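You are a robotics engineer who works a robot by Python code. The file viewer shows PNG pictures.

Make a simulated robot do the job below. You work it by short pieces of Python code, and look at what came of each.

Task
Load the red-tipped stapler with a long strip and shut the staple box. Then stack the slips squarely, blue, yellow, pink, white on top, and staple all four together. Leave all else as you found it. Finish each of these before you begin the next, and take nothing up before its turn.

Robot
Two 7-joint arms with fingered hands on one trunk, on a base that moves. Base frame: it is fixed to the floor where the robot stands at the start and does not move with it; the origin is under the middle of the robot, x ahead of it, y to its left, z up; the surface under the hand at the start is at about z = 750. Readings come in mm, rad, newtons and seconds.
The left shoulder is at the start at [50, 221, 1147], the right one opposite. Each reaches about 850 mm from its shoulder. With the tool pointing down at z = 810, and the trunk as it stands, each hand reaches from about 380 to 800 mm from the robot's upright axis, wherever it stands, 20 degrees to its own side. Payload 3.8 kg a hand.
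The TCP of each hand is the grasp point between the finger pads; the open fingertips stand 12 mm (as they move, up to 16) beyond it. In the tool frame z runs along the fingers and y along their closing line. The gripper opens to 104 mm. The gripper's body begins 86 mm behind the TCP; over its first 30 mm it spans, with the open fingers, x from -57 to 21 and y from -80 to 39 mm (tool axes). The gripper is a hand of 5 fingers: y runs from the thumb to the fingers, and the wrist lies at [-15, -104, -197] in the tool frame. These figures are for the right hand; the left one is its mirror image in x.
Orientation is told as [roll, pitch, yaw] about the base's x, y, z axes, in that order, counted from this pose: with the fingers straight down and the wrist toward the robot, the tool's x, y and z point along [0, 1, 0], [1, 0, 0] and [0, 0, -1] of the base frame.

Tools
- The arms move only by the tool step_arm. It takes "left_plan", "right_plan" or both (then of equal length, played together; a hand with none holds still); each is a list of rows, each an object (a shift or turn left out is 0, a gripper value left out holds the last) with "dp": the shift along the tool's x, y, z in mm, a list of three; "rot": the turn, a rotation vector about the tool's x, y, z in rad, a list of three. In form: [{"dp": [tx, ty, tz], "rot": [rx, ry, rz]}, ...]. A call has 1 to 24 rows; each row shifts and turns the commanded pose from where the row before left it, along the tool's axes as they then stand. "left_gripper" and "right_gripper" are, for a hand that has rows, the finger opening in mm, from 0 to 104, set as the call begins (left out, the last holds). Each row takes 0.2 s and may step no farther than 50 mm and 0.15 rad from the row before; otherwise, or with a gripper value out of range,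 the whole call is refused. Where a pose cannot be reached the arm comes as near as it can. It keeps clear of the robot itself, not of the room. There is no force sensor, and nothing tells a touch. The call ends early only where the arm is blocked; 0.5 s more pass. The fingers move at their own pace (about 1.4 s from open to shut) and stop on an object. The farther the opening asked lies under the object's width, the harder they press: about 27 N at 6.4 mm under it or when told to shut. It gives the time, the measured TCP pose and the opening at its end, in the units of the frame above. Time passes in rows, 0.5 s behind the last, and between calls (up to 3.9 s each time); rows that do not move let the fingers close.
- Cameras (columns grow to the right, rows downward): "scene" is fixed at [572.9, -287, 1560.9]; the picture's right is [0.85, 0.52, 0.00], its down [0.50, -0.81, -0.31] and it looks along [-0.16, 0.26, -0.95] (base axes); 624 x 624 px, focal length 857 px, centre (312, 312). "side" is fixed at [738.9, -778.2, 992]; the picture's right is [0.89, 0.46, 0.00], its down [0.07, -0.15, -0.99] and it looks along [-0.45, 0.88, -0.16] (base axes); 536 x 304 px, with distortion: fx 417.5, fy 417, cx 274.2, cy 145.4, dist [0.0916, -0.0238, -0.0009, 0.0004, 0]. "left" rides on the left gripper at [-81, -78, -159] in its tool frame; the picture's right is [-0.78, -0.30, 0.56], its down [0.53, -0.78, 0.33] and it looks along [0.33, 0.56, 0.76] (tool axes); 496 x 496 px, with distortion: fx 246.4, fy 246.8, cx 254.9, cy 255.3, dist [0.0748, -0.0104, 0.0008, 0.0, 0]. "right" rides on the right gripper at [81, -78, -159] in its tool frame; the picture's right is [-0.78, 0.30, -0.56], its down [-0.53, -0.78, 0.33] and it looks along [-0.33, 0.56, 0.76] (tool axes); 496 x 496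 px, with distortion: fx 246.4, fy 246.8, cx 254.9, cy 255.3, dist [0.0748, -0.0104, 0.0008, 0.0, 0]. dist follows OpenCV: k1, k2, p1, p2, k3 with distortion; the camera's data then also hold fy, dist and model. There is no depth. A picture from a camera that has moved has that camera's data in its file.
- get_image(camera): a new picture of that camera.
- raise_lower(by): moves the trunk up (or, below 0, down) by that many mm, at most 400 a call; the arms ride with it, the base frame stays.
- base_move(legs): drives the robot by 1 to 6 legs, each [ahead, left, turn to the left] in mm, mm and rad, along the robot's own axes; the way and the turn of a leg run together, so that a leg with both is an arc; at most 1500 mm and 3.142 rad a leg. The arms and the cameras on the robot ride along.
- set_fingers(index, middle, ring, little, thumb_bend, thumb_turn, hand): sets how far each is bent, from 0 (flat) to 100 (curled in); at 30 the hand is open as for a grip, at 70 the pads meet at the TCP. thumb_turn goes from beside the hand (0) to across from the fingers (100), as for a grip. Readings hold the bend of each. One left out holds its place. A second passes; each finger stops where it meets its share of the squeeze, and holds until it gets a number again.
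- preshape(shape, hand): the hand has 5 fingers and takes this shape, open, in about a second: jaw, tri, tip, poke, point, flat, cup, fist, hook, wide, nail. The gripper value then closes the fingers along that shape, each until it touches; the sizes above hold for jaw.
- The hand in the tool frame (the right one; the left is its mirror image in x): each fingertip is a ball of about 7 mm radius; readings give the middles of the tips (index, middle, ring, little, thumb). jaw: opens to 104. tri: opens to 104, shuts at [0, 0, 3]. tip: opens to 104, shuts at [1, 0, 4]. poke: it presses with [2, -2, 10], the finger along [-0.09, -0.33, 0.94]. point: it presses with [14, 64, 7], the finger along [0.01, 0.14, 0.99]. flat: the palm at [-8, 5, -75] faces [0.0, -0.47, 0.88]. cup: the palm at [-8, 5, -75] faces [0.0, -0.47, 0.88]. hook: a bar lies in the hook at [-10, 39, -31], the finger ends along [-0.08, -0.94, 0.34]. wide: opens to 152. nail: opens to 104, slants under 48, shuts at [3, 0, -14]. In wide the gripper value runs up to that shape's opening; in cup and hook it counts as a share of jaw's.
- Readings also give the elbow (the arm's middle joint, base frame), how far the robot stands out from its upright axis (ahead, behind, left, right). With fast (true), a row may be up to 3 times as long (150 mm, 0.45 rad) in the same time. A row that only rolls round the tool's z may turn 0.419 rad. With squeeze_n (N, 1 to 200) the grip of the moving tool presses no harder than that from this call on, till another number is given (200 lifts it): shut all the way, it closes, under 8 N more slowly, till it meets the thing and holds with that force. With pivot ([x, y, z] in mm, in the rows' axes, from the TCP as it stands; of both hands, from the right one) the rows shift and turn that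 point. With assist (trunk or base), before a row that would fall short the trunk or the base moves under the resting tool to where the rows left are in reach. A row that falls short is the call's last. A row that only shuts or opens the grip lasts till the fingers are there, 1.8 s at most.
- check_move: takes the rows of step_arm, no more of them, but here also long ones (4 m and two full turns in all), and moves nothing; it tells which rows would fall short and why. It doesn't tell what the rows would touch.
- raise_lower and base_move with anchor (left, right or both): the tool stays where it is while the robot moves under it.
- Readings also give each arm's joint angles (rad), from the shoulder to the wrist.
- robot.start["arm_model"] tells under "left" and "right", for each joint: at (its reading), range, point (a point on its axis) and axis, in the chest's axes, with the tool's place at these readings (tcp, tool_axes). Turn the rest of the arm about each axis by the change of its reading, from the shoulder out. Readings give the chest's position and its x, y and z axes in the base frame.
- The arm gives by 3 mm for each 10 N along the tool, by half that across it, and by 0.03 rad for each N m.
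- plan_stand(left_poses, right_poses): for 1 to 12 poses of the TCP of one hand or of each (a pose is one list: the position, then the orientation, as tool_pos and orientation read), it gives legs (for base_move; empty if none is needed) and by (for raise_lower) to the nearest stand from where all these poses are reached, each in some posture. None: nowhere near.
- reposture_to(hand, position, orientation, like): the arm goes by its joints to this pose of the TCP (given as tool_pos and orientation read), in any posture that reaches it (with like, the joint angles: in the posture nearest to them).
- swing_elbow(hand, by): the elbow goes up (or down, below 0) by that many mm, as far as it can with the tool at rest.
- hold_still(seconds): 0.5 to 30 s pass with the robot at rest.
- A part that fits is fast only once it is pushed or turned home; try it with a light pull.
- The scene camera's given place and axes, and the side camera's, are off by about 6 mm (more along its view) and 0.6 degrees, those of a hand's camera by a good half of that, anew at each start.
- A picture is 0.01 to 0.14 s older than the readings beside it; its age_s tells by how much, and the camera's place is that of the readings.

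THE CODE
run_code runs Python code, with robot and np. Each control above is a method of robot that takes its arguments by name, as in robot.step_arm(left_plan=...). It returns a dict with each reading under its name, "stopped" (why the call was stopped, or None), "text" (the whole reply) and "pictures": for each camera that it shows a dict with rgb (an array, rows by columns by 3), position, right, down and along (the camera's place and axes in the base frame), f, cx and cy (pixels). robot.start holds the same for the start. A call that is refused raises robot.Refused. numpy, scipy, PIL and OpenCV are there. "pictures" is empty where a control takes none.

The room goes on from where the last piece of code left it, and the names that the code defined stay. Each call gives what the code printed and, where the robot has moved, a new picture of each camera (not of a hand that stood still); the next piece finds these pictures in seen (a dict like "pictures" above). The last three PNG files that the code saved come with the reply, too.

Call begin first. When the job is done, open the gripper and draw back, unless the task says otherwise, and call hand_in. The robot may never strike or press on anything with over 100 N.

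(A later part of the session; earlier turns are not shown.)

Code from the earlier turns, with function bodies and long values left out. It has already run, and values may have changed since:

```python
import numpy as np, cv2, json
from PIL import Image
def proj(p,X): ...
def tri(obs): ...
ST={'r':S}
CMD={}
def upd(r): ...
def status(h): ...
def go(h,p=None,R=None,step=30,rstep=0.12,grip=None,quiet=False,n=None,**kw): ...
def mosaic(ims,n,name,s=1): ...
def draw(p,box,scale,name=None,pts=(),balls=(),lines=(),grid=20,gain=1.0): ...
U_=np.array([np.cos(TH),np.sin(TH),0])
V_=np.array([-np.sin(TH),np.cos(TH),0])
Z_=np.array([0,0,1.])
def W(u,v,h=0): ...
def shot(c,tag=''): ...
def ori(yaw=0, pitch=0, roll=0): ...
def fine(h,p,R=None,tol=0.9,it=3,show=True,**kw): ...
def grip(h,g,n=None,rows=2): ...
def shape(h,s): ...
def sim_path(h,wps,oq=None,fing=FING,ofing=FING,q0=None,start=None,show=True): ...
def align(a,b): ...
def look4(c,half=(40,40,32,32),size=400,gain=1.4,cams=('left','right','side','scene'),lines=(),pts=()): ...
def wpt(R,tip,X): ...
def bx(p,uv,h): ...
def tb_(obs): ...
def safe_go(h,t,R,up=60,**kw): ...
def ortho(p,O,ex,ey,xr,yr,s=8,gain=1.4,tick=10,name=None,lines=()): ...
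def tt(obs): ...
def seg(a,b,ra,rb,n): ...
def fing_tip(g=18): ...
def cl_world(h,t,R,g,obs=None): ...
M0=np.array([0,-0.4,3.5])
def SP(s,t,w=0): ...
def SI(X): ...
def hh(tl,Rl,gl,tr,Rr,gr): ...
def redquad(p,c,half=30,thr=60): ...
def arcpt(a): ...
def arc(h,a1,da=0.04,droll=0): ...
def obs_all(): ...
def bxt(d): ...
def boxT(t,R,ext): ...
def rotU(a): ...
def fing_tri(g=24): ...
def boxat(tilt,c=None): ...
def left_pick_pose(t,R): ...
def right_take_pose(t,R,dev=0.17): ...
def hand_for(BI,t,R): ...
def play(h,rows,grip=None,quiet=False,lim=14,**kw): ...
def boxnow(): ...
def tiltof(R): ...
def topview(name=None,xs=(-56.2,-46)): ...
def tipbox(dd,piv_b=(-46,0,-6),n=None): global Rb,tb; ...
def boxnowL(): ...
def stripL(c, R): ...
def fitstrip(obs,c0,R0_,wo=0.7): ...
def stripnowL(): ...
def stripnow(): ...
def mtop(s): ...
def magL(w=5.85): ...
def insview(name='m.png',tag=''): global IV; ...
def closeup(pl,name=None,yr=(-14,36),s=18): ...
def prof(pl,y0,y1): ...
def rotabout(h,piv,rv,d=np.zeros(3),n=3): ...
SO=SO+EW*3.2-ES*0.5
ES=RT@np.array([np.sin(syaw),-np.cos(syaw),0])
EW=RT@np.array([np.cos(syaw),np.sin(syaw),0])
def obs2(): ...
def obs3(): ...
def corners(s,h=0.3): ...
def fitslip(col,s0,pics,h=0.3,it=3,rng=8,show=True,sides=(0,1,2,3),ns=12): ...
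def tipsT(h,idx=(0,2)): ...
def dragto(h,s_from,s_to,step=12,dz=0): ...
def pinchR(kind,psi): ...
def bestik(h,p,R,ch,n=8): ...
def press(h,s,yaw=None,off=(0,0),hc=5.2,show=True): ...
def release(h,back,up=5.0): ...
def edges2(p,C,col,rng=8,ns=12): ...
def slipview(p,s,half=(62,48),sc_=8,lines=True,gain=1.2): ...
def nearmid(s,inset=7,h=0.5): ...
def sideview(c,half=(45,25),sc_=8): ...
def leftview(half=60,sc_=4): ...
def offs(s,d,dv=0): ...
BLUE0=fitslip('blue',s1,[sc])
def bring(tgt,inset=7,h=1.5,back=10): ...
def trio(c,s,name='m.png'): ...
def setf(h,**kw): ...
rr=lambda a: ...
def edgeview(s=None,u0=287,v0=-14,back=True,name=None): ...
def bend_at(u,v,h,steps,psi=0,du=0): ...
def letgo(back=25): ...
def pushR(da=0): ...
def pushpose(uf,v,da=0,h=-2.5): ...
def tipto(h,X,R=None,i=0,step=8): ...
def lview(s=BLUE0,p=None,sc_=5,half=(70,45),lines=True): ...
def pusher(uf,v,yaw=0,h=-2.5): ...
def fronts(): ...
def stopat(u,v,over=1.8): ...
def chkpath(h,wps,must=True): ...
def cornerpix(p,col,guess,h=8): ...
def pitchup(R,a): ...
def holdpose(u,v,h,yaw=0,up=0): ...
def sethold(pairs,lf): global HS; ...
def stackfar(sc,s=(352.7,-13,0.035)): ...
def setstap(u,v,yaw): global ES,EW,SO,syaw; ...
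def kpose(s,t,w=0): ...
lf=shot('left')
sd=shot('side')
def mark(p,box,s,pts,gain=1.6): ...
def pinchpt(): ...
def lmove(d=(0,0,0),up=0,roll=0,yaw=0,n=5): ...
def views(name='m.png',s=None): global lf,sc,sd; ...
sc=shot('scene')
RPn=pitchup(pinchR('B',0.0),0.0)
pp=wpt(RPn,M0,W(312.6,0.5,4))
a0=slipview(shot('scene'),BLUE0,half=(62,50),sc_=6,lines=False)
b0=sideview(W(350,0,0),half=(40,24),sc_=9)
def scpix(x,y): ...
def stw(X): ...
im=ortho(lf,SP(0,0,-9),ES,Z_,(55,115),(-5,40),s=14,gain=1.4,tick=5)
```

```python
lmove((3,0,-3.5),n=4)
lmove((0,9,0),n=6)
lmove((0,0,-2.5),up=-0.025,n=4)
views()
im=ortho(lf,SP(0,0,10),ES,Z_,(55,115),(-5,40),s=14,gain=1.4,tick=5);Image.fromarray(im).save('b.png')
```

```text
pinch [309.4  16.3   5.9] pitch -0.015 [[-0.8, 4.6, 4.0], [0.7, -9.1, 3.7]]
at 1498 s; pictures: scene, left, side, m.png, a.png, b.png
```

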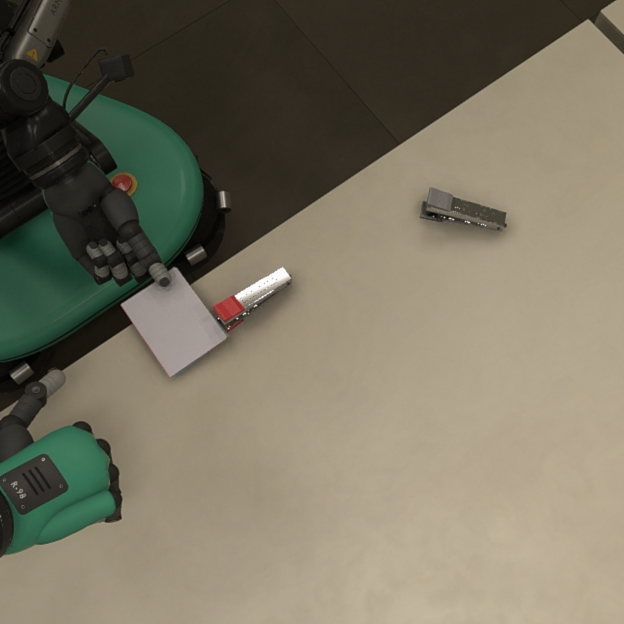

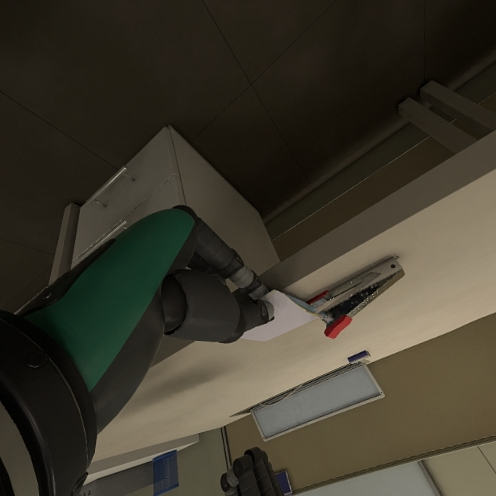

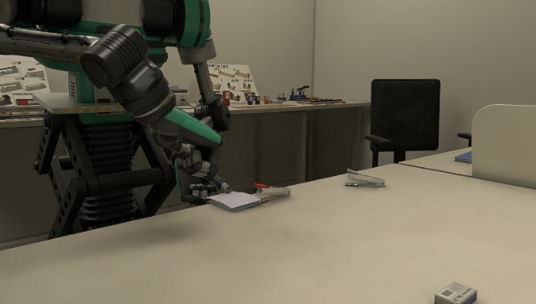

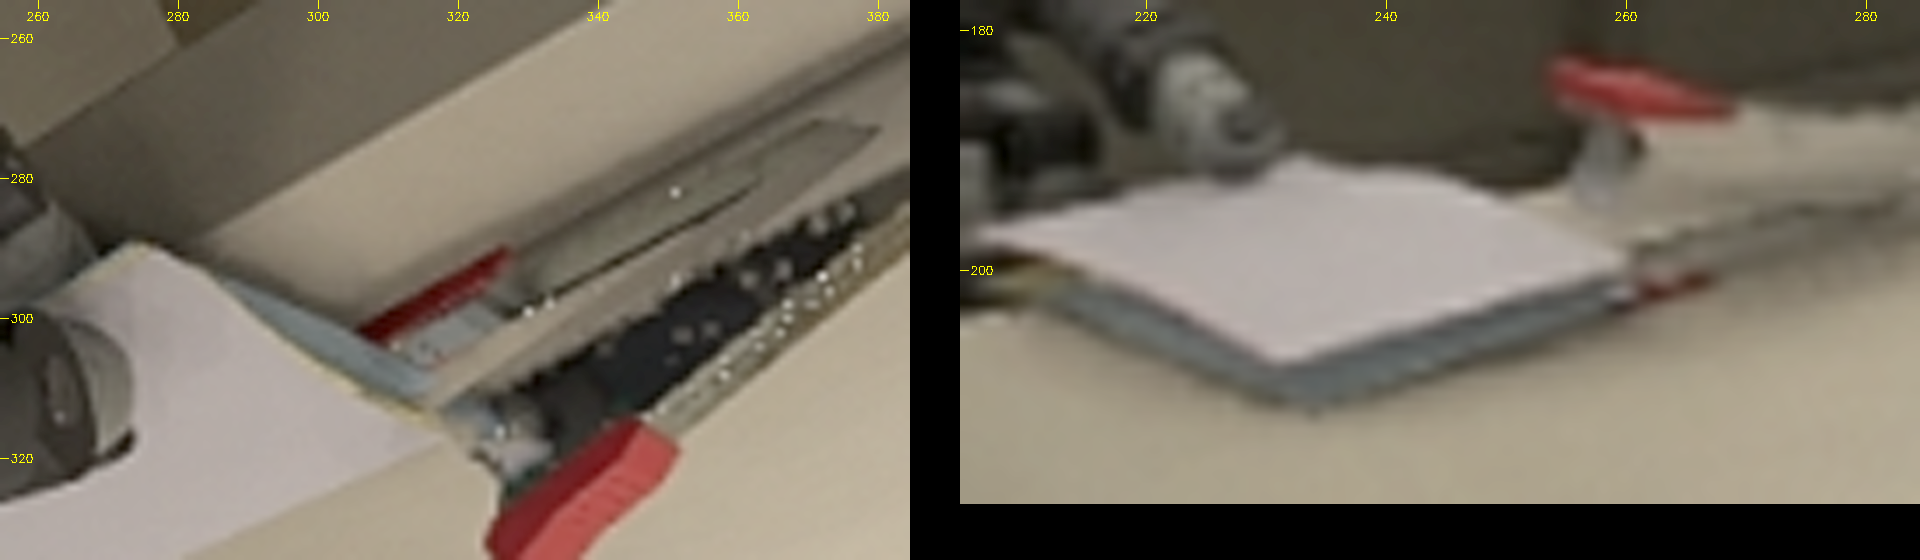

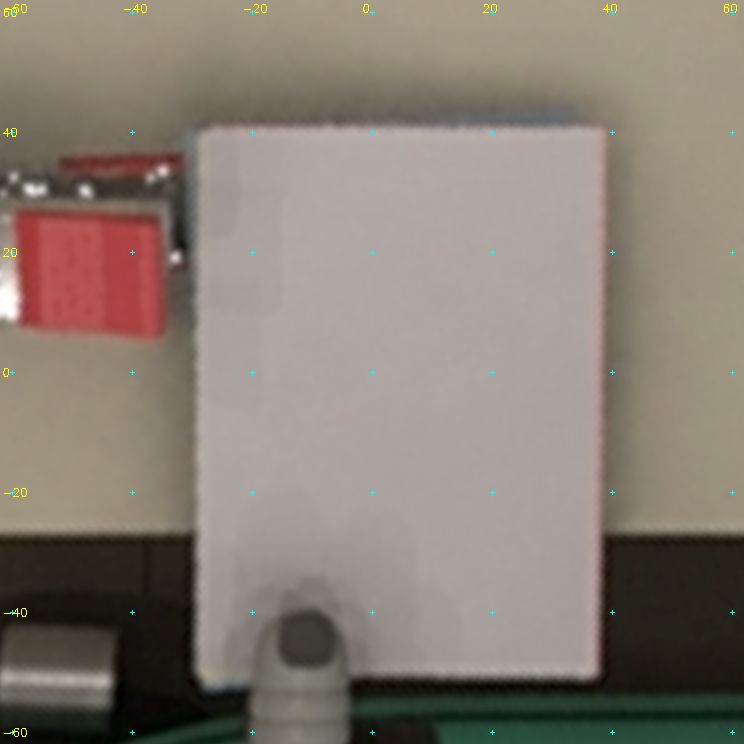

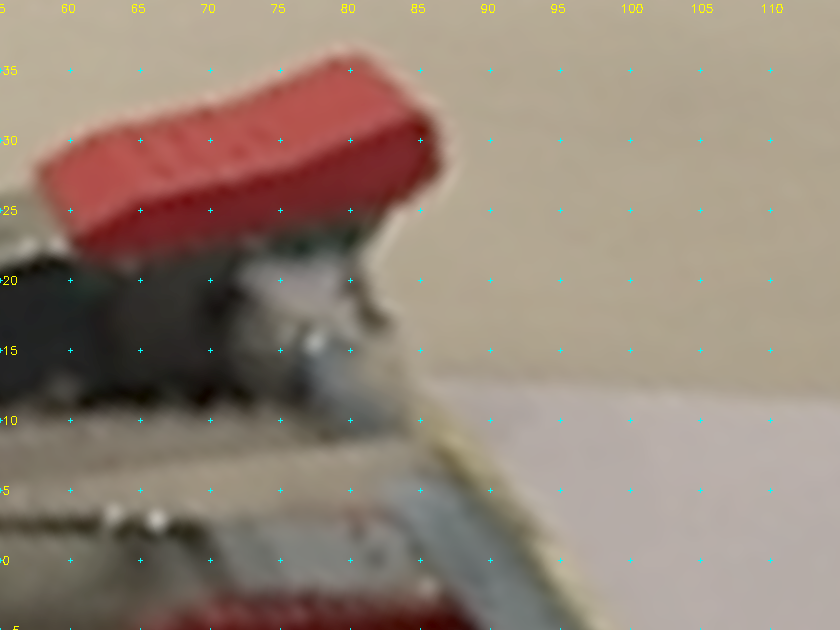

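```python
for nm,xy,l,s_ in (('blue',(-31.2,40.3),(317,309.5),(260.3,202)),('top',(-29,41),(317.7,314.3),(260.7,199))):
    X2,e2=tri([(sc,scpix(*xy)),(sd,s_)]);print(nm,stw(X2),e2)
lmove((0,10,0),up=-0.008,n=8)
views()
```

```text
blue [82.7  3.4 13.8] [0.4, 0.4]
top [85.2 10.6 17. ] [0.2, 0.2]
pinch [309.4  26.3   5.9] pitch -0.023 [[-0.8, 4.6, 4.0], [0.7, -9.1, 3.7]]
at 1500 s; pictures: scene, left, side, m.png, a.png
```

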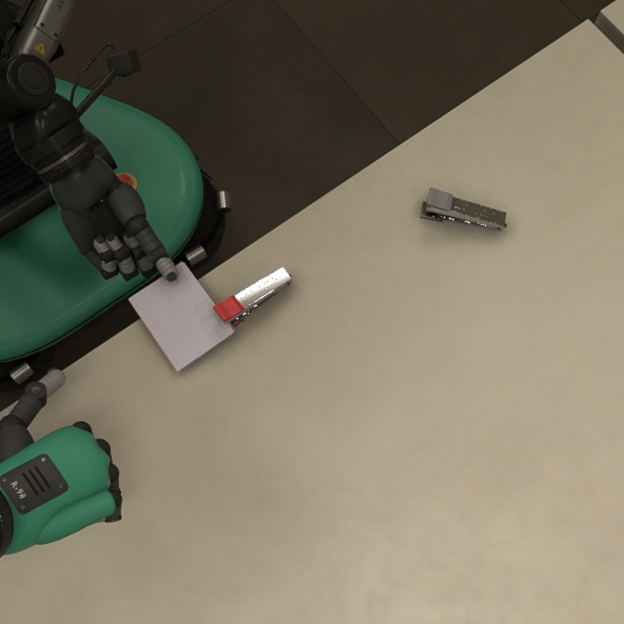

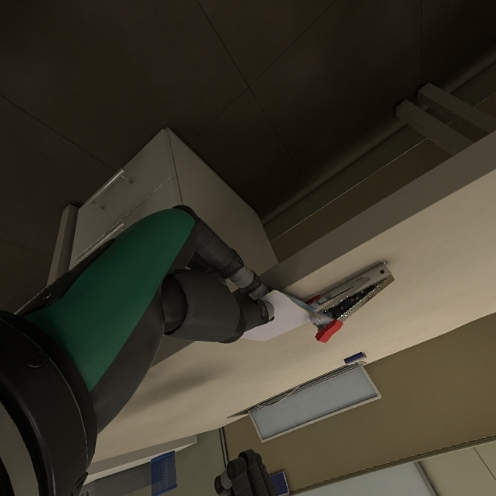

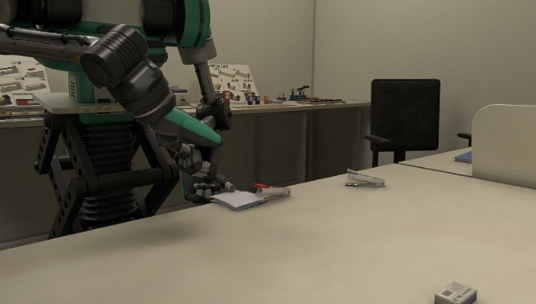

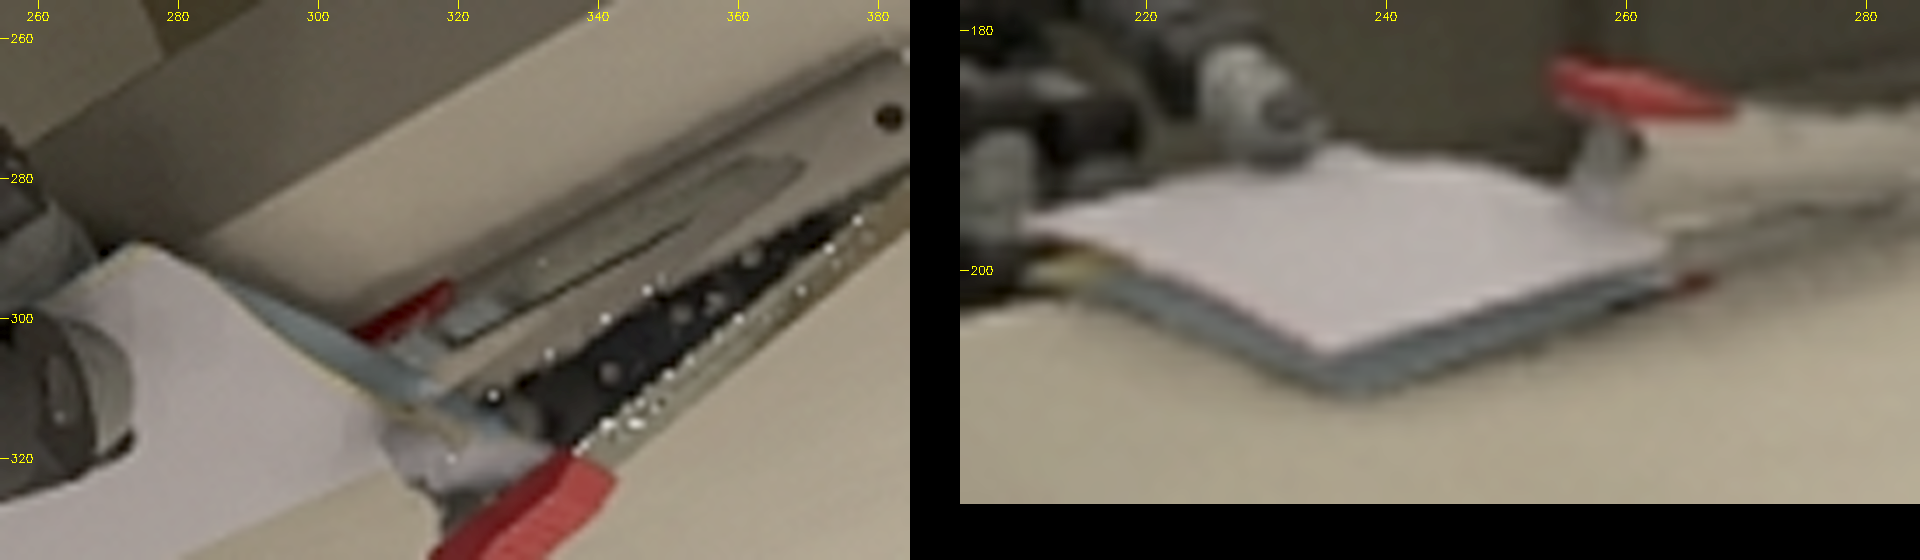

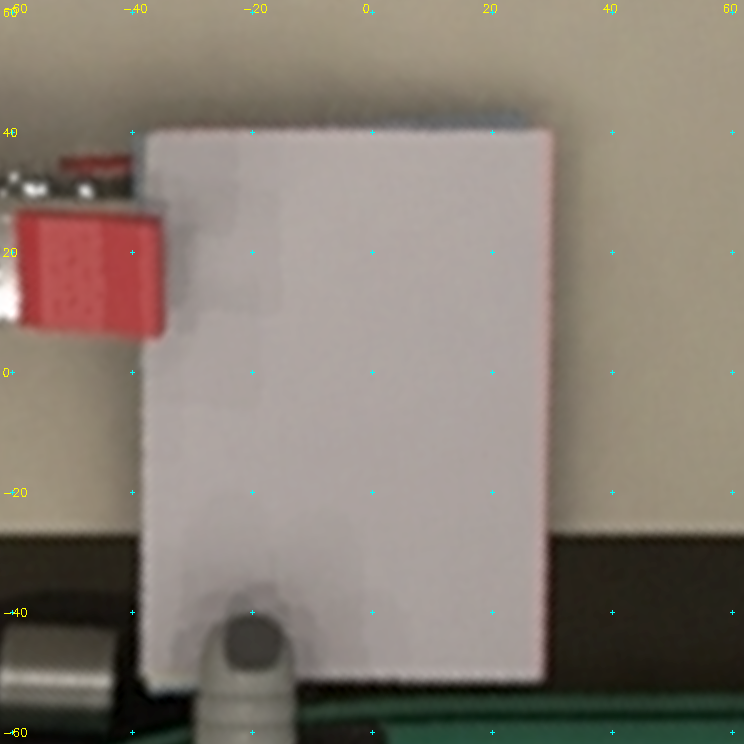

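```python
lmove((0,10.5,-1),up=-0.02,n=8)
a0=slipview(shot('scene'),(350,20,0),half=(62,55),sc_=6,lines=False)
r=grip('left',22,4,rows=9);upd(robot.hold_still(seconds=0.5))
go('left',CMD['left'][0]-U_*25,quiet=True,step=5)
sc=shot('scene');sd=shot('side');lf=shot('left')
mosaic([a0,slipview(sc,(350,20,0),half=(62,55),sc_=6,lines=False)],2,'a.png')
mosaic([draw(lf,(255,255,385,335),7,gain=1.4),draw(sd,(205,178,285,220),12,gain=1.3)],2,'m.png')
```

```text
left gap 20.5 tips [[-0.5, 18.2, 3.9], [7.8, -3.2, -47.6], [24.4, -7.2, -55.8], [37.2, -8.3, -61.5], [0.5, -19.5, 2.7]] bend [61.0, 93.0, 95.0, 96.0, 62.0, 100.0]
at 1507 s; pictures: scene, left, side, a.png, m.png
```

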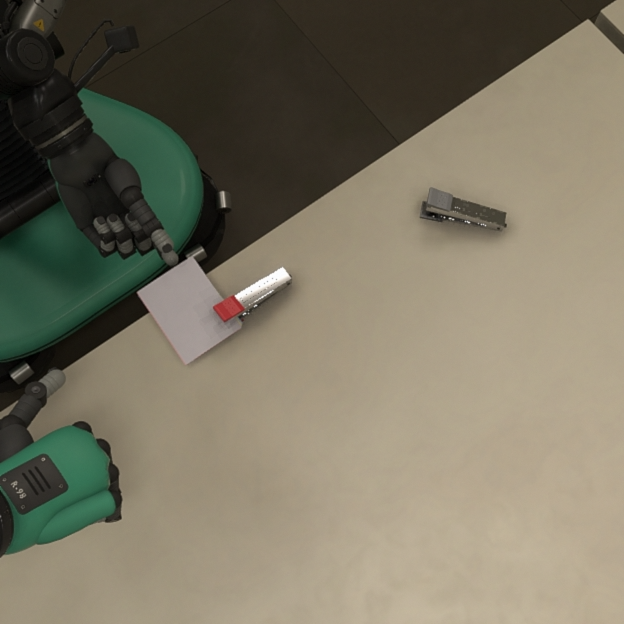

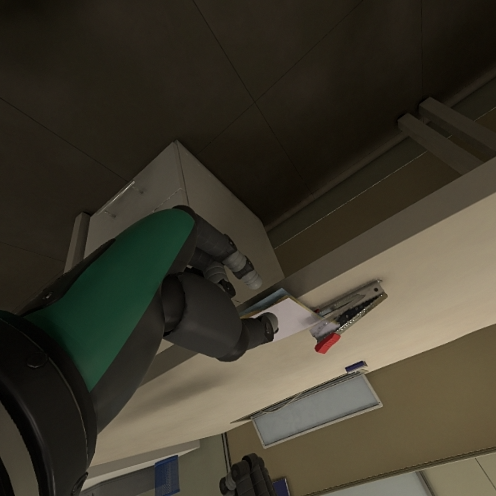

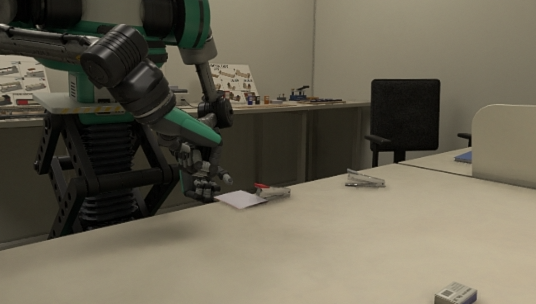

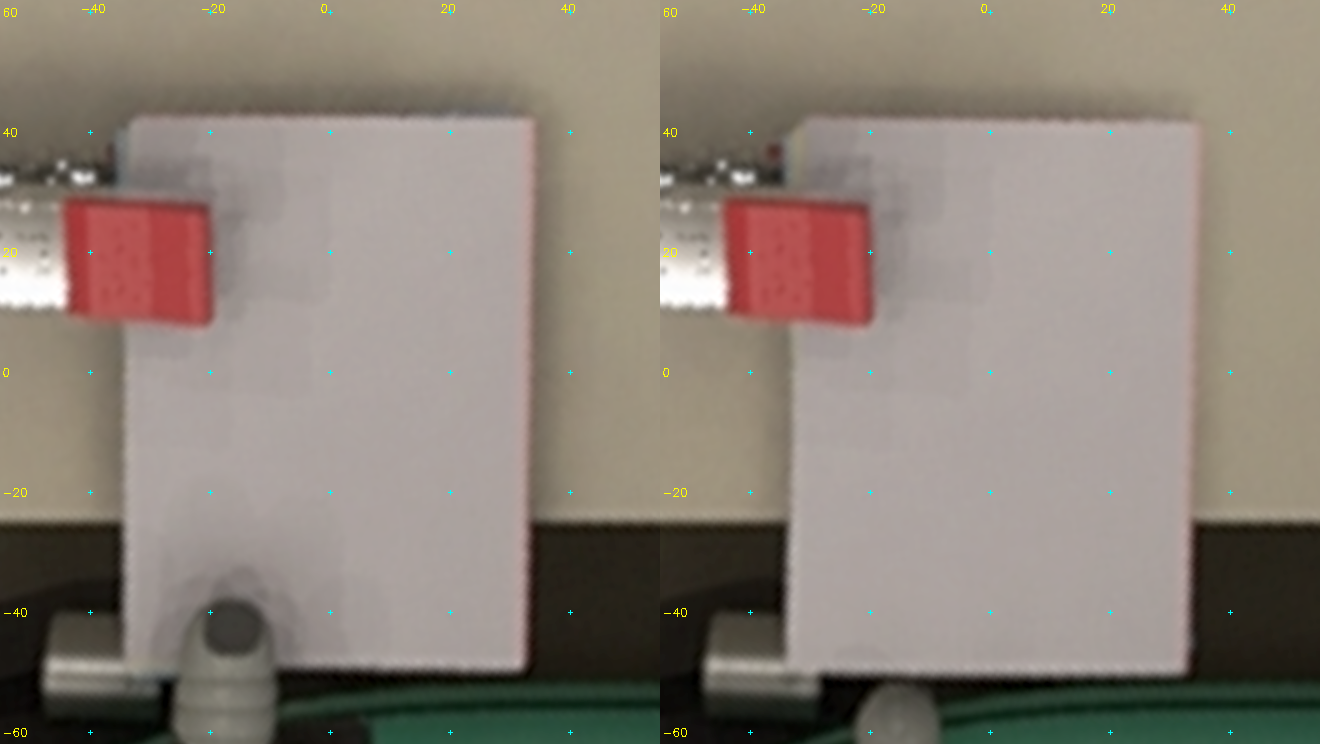

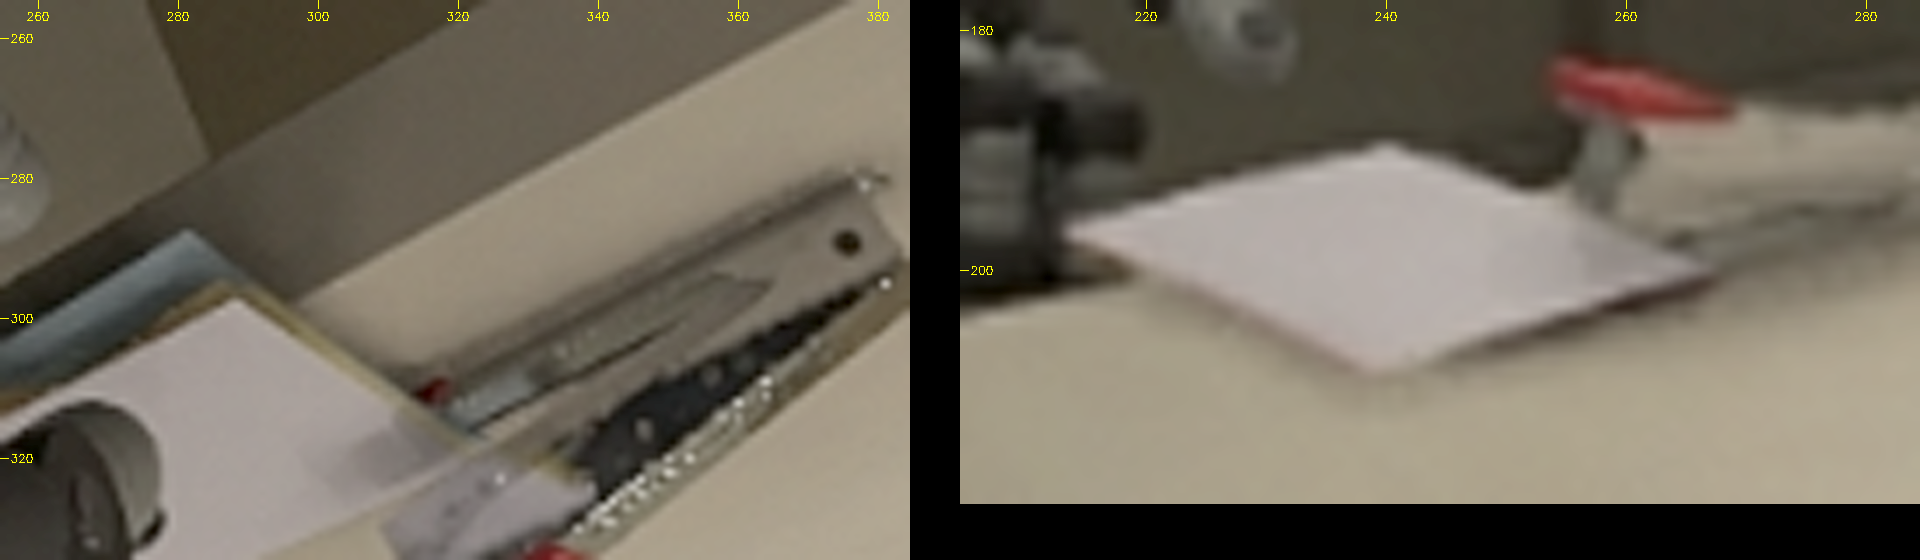

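```python
def cornerviews(c=(346.5,19.5),name='c.png',p=None):
    p=p or shot('scene');ims=[]
    for du,dv,h in((45.7,32.7,5),(45.7,-32.7,0.5),(-45.7,32.7,4),(-45.7,-32.7,3)):
        ims.append(ortho(p,W(c[0]+du,c[1]+dv,h),-V_,U_,(-12,12),(-12,12),s=18,gain=1.0,tick=4))
    for i,im in enumerate(ims):
        hsv=cv2.cvtColor(im,cv2.COLOR_RGB2HSV).astype(float);hsv[...,1]=np.clip(hsv[...,1]*2,0,255);ims[i]=cv2.cvtColor(hsv.astype(np.uint8),cv2.COLOR_HSV2RGB)
    mosaic(ims,4,name);return p
cornerviews(p=sc)
go('right',W(400,-130,90),ori(0.7),quiet=True,step=25);go('right',W(330,-110,80),ori(0),quiet=True,step=25)
shape('right','flat');setf('right',index=19,middle=3,ring=8,little=5);upd(robot.hold_still(seconds=0.8));tp=np.array(ST['r']['right_fingertips']);print(tp.tolist())
R_=ori(0);wps=[(wpt(R_,tp[0],W(376,-27,40)),R_),(wpt(R_,tp[0],W(376,-15,8)),R_)]
chkpath('right',wps);q,res=sim_path('right',wps);status('left')
```

```text
[[8.4, 74.5, -5.6], [-11.3, 101.3, -16.0], [-30.3, 89.3, -16.0], [-53.2, 72.8, -32.7], [39.7, 57.3, -47.1]]
3 every row is in reach
  leg: ikerr 0.0 0.000 margin 0.52 clear 50 h 22 [ 1.14  0.46 -1.49  1.9   0.38 -1.48  1.46]
  leg: ikerr 0.0 0.000 margin 0.54 clear 29 h -10 [ 1.04  0.41 -1.47  1.81  0.29 -1.45  1.44]
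left t 1513.1 pos [272.7 -73.2 753.6] ori [-0.026  1.527  2.764] err [-0.227  1.276 -0.66 ] [-0.003  0.002  0.002] gap 20.5 q [ 0.03  0.41 -0.83  2.04 -0.56 -1.15 -2.07] stop None
at 1513 s; pictures: scene, right, side, c.png
```

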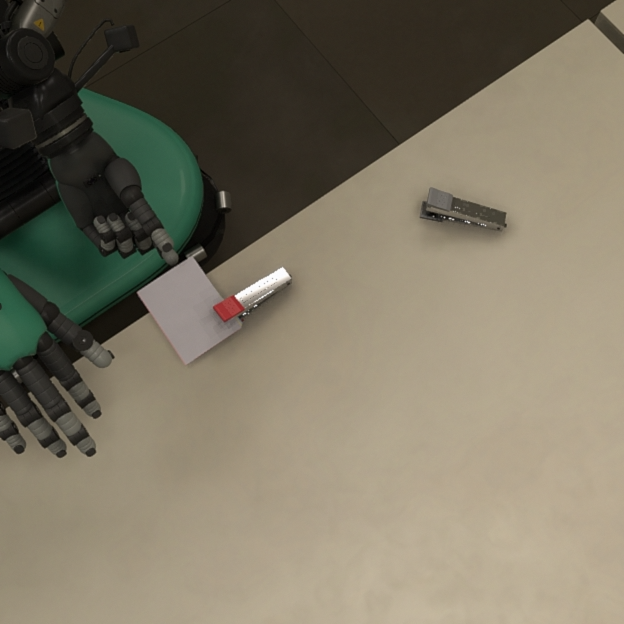

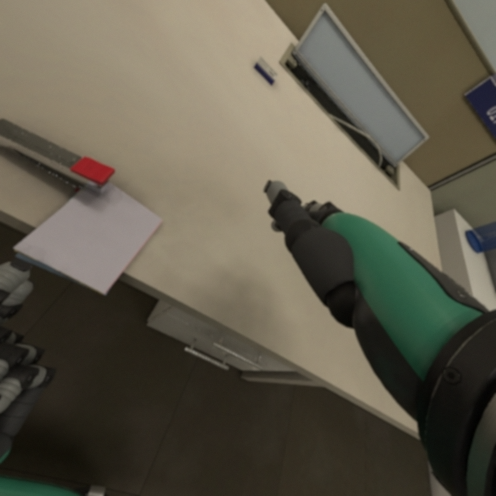

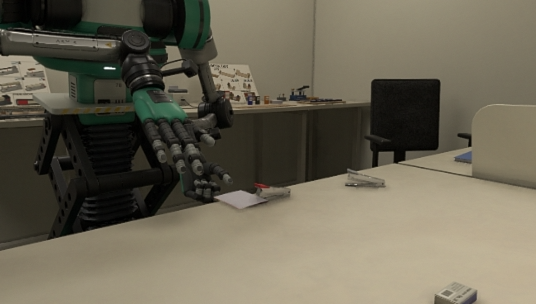

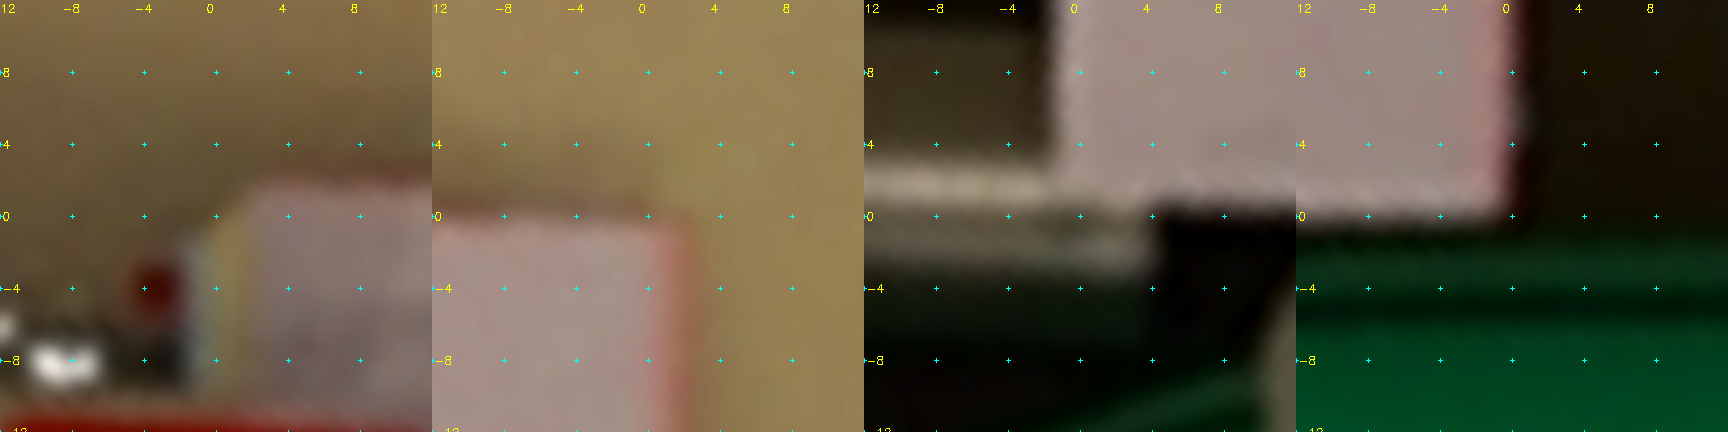

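```python
import inspect
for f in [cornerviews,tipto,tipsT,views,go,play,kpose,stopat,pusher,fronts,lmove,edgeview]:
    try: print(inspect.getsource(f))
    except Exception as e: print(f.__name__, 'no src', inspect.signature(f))
status()
```

```text
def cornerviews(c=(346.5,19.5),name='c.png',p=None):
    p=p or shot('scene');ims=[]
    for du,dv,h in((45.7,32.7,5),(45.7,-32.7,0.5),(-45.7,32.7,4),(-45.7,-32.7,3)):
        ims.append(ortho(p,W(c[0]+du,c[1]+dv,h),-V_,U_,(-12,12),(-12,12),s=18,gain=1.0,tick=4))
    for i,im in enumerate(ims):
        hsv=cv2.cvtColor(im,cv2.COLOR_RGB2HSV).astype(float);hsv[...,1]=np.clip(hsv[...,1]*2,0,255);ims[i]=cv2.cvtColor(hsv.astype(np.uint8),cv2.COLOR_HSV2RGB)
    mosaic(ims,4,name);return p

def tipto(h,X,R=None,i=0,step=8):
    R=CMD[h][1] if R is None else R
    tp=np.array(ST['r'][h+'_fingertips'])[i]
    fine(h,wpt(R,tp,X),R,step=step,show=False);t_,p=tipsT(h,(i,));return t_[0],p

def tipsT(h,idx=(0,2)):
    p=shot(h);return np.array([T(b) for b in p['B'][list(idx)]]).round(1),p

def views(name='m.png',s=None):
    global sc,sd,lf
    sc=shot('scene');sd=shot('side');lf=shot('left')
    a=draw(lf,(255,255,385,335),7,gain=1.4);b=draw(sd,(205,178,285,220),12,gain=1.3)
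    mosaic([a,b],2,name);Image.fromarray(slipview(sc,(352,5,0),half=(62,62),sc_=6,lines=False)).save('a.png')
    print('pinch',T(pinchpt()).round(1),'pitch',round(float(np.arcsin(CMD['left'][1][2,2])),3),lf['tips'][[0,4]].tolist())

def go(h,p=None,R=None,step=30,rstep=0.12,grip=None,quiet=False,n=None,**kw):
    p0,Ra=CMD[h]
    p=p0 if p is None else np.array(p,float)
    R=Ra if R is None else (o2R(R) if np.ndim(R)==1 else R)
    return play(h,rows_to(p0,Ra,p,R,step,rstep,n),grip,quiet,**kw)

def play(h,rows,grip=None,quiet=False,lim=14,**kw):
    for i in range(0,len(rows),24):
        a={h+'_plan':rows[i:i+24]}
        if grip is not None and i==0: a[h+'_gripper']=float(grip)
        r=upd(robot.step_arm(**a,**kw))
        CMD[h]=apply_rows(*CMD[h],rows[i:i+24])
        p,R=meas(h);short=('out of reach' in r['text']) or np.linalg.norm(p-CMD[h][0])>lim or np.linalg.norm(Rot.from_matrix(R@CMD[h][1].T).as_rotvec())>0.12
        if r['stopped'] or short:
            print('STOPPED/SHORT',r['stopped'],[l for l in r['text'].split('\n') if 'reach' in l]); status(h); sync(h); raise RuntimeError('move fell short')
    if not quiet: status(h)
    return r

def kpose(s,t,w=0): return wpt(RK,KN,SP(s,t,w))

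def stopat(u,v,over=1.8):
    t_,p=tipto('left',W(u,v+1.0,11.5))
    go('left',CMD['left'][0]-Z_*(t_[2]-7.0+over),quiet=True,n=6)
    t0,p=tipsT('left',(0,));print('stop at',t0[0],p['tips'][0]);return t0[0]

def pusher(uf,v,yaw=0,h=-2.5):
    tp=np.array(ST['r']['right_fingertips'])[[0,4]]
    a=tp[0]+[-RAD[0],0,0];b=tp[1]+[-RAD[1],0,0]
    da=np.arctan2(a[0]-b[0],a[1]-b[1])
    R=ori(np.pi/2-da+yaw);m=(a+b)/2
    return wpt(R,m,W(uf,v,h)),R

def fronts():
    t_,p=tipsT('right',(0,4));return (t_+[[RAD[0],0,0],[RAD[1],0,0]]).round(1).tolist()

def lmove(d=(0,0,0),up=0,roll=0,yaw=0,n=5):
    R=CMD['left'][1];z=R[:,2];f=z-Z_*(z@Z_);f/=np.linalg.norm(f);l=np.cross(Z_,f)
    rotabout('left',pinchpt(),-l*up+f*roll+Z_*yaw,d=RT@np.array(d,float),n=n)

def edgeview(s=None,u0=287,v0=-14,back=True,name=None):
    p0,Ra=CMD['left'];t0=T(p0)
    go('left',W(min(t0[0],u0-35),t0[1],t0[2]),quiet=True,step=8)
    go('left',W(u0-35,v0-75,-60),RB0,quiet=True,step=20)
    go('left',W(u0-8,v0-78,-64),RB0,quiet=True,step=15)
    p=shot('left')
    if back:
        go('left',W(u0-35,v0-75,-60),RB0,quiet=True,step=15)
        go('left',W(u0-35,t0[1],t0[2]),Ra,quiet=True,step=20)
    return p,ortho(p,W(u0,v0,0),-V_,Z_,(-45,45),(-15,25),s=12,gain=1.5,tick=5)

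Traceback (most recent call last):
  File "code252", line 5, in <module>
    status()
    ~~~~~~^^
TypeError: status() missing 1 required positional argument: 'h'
at 1513 s; pictures: none, as the robot has not moved
```

```python
status('left');status('right')
sc=cornerviews(name='c.png')
Image.fromarray(sc['rgb']).resize((1248,1248),Image.LANCZOS).save('s.png')
sd=shot('side');Image.fromarray(sd['rgb']).resize((1608,912),Image.LANCZOS).save('d.png')
```

```text
left t 1513.1 pos [272.7 -73.2 753.6] ori [-0.026  1.527  2.764] err [-0.227  1.276 -0.66 ] [-0.003  0.002  0.002] gap 20.5 q [ 0.03  0.41 -0.83  2.04 -0.56 -1.15 -2.07] stop None
right t 1513.1 pos [ 261.9 -227.7  830.7] ori [ 0.    -0.004 -0.394] err [-0.711  0.412  1.2  ] [-0.002 -0.004 -0.001] gap 40.9 q [ 1.29  0.71 -1.48  2.03  0.56 -1.4   1.39] stop None
at 1513 s; pictures: c.png, s.png, d.png
```

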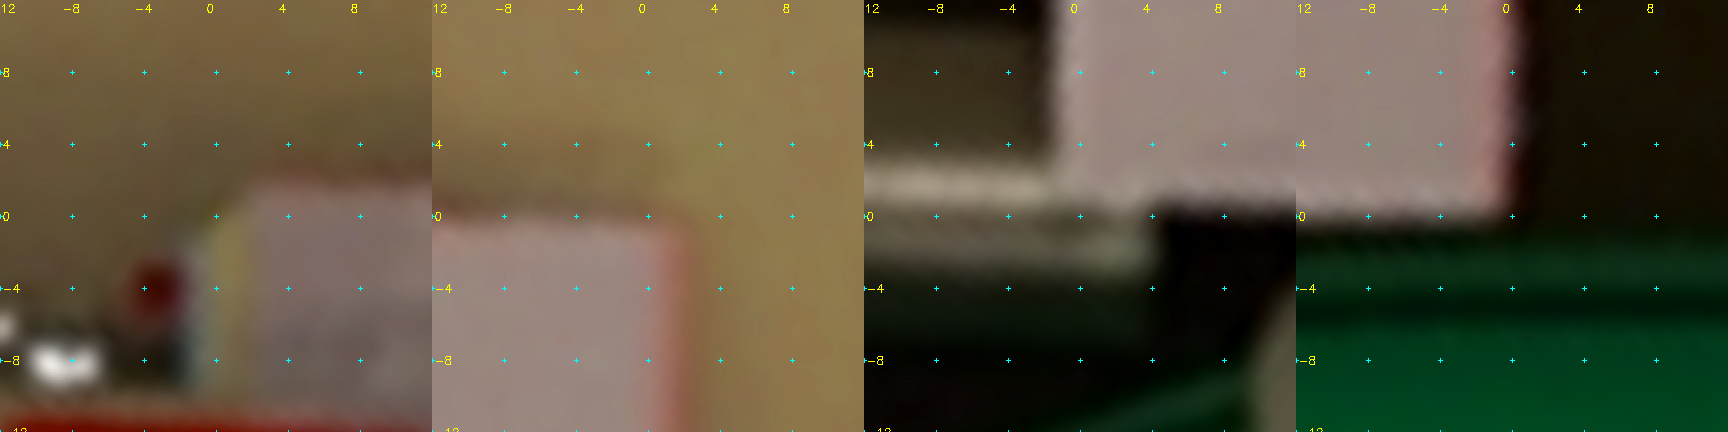

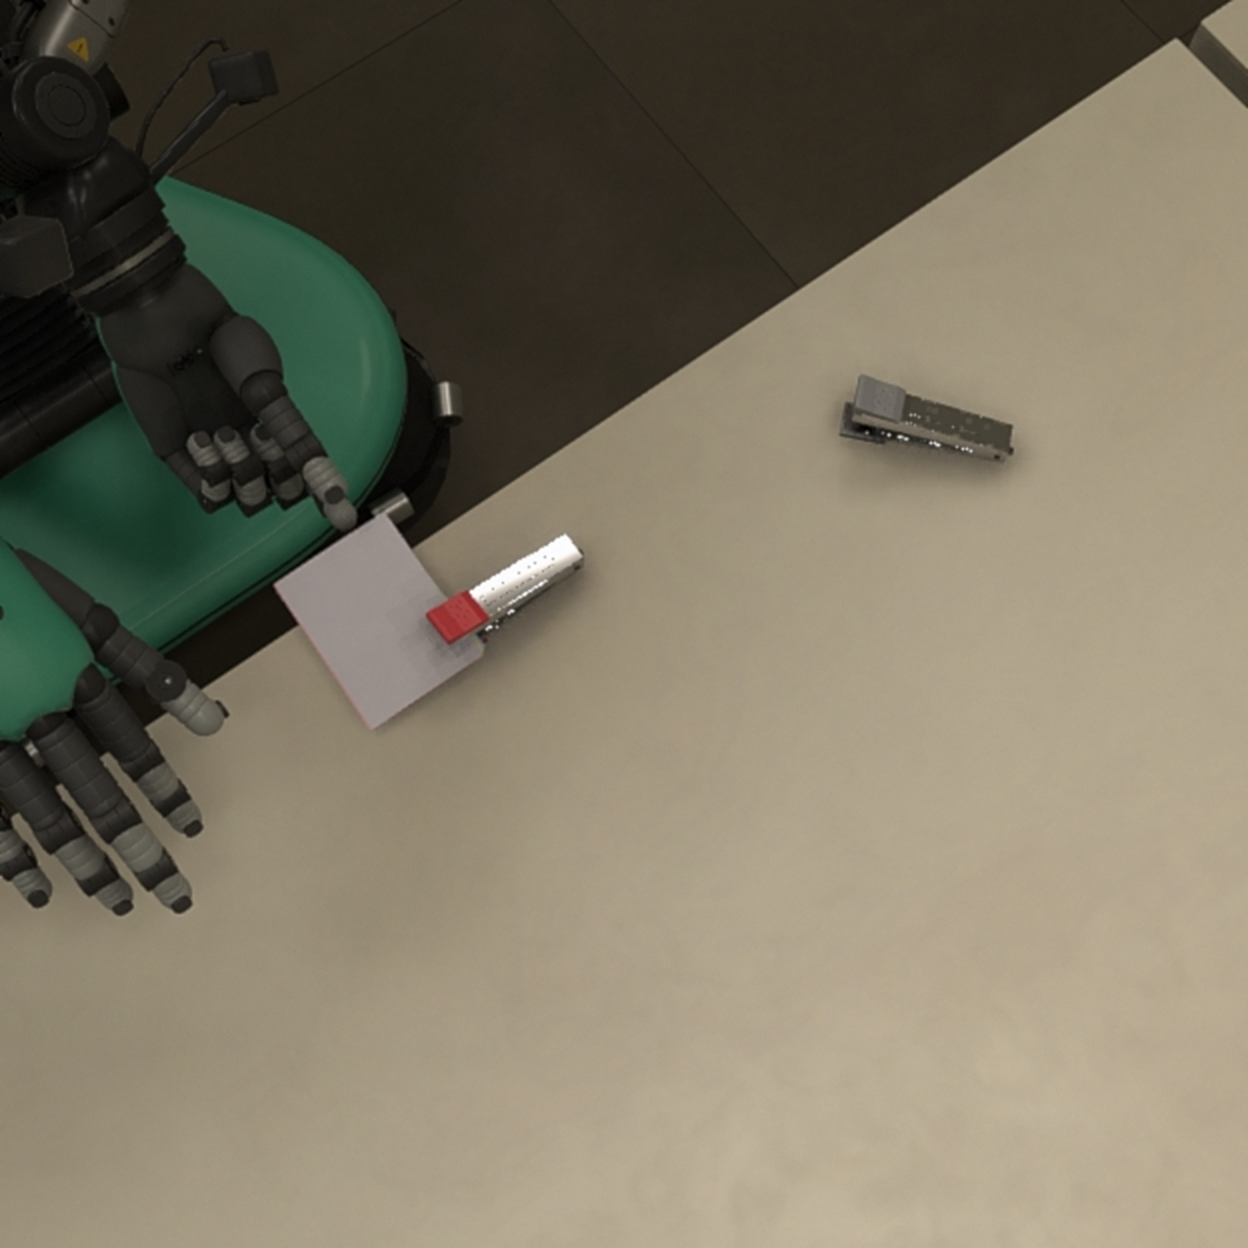

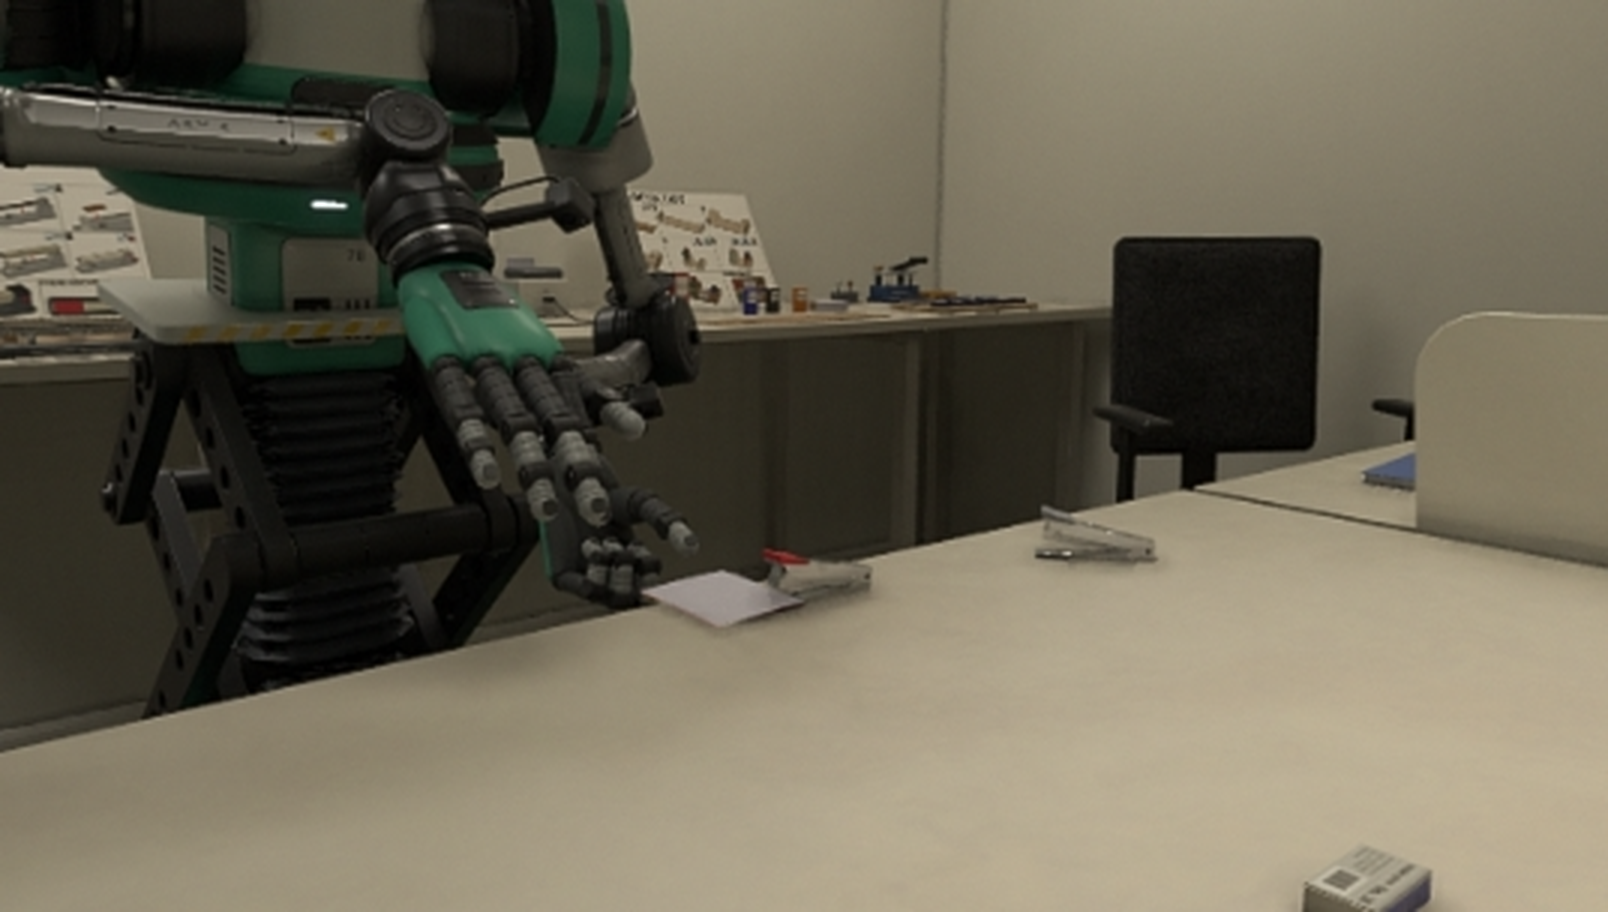

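```python
t_,p=tipto('right',W(376,-27,40),step=20);print(t_)
t_,p=tipto('right',W(376,-27,12));print(t_, tipsT('right',(0,1,2,3,4))[0])
sc=shot('scene');sd=shot('side');lf=shot('left');rt=shot('right')
a=draw(sd,(195,175,285,220),12,gain=1.3)
b=ortho(sc,W(360,5,0),-V_,U_,(-60,50),(-65,45),s=6,gain=1.2,tick=10)
mosaic([a,b],2,'m.png')
Image.fromarray(lf['rgb']).resize((992,992),Image.LANCZOS).save('l.png')
Image.fromarray(rt['rgb']).resize((992,992),Image.LANCZOS).save('r.png')
```

```text
[376.2 -26.3  40.3]
[376.1 -26.7  12.6] [[376.1 -26.7  12.6]
 [402.9 -46.4  23. ]
 [390.8 -65.4  23. ]
 [374.3 -88.2  39.7]
 [358.9   4.7  54. ]]
at 1517 s; pictures: scene, right, side, l.png, r.png
```

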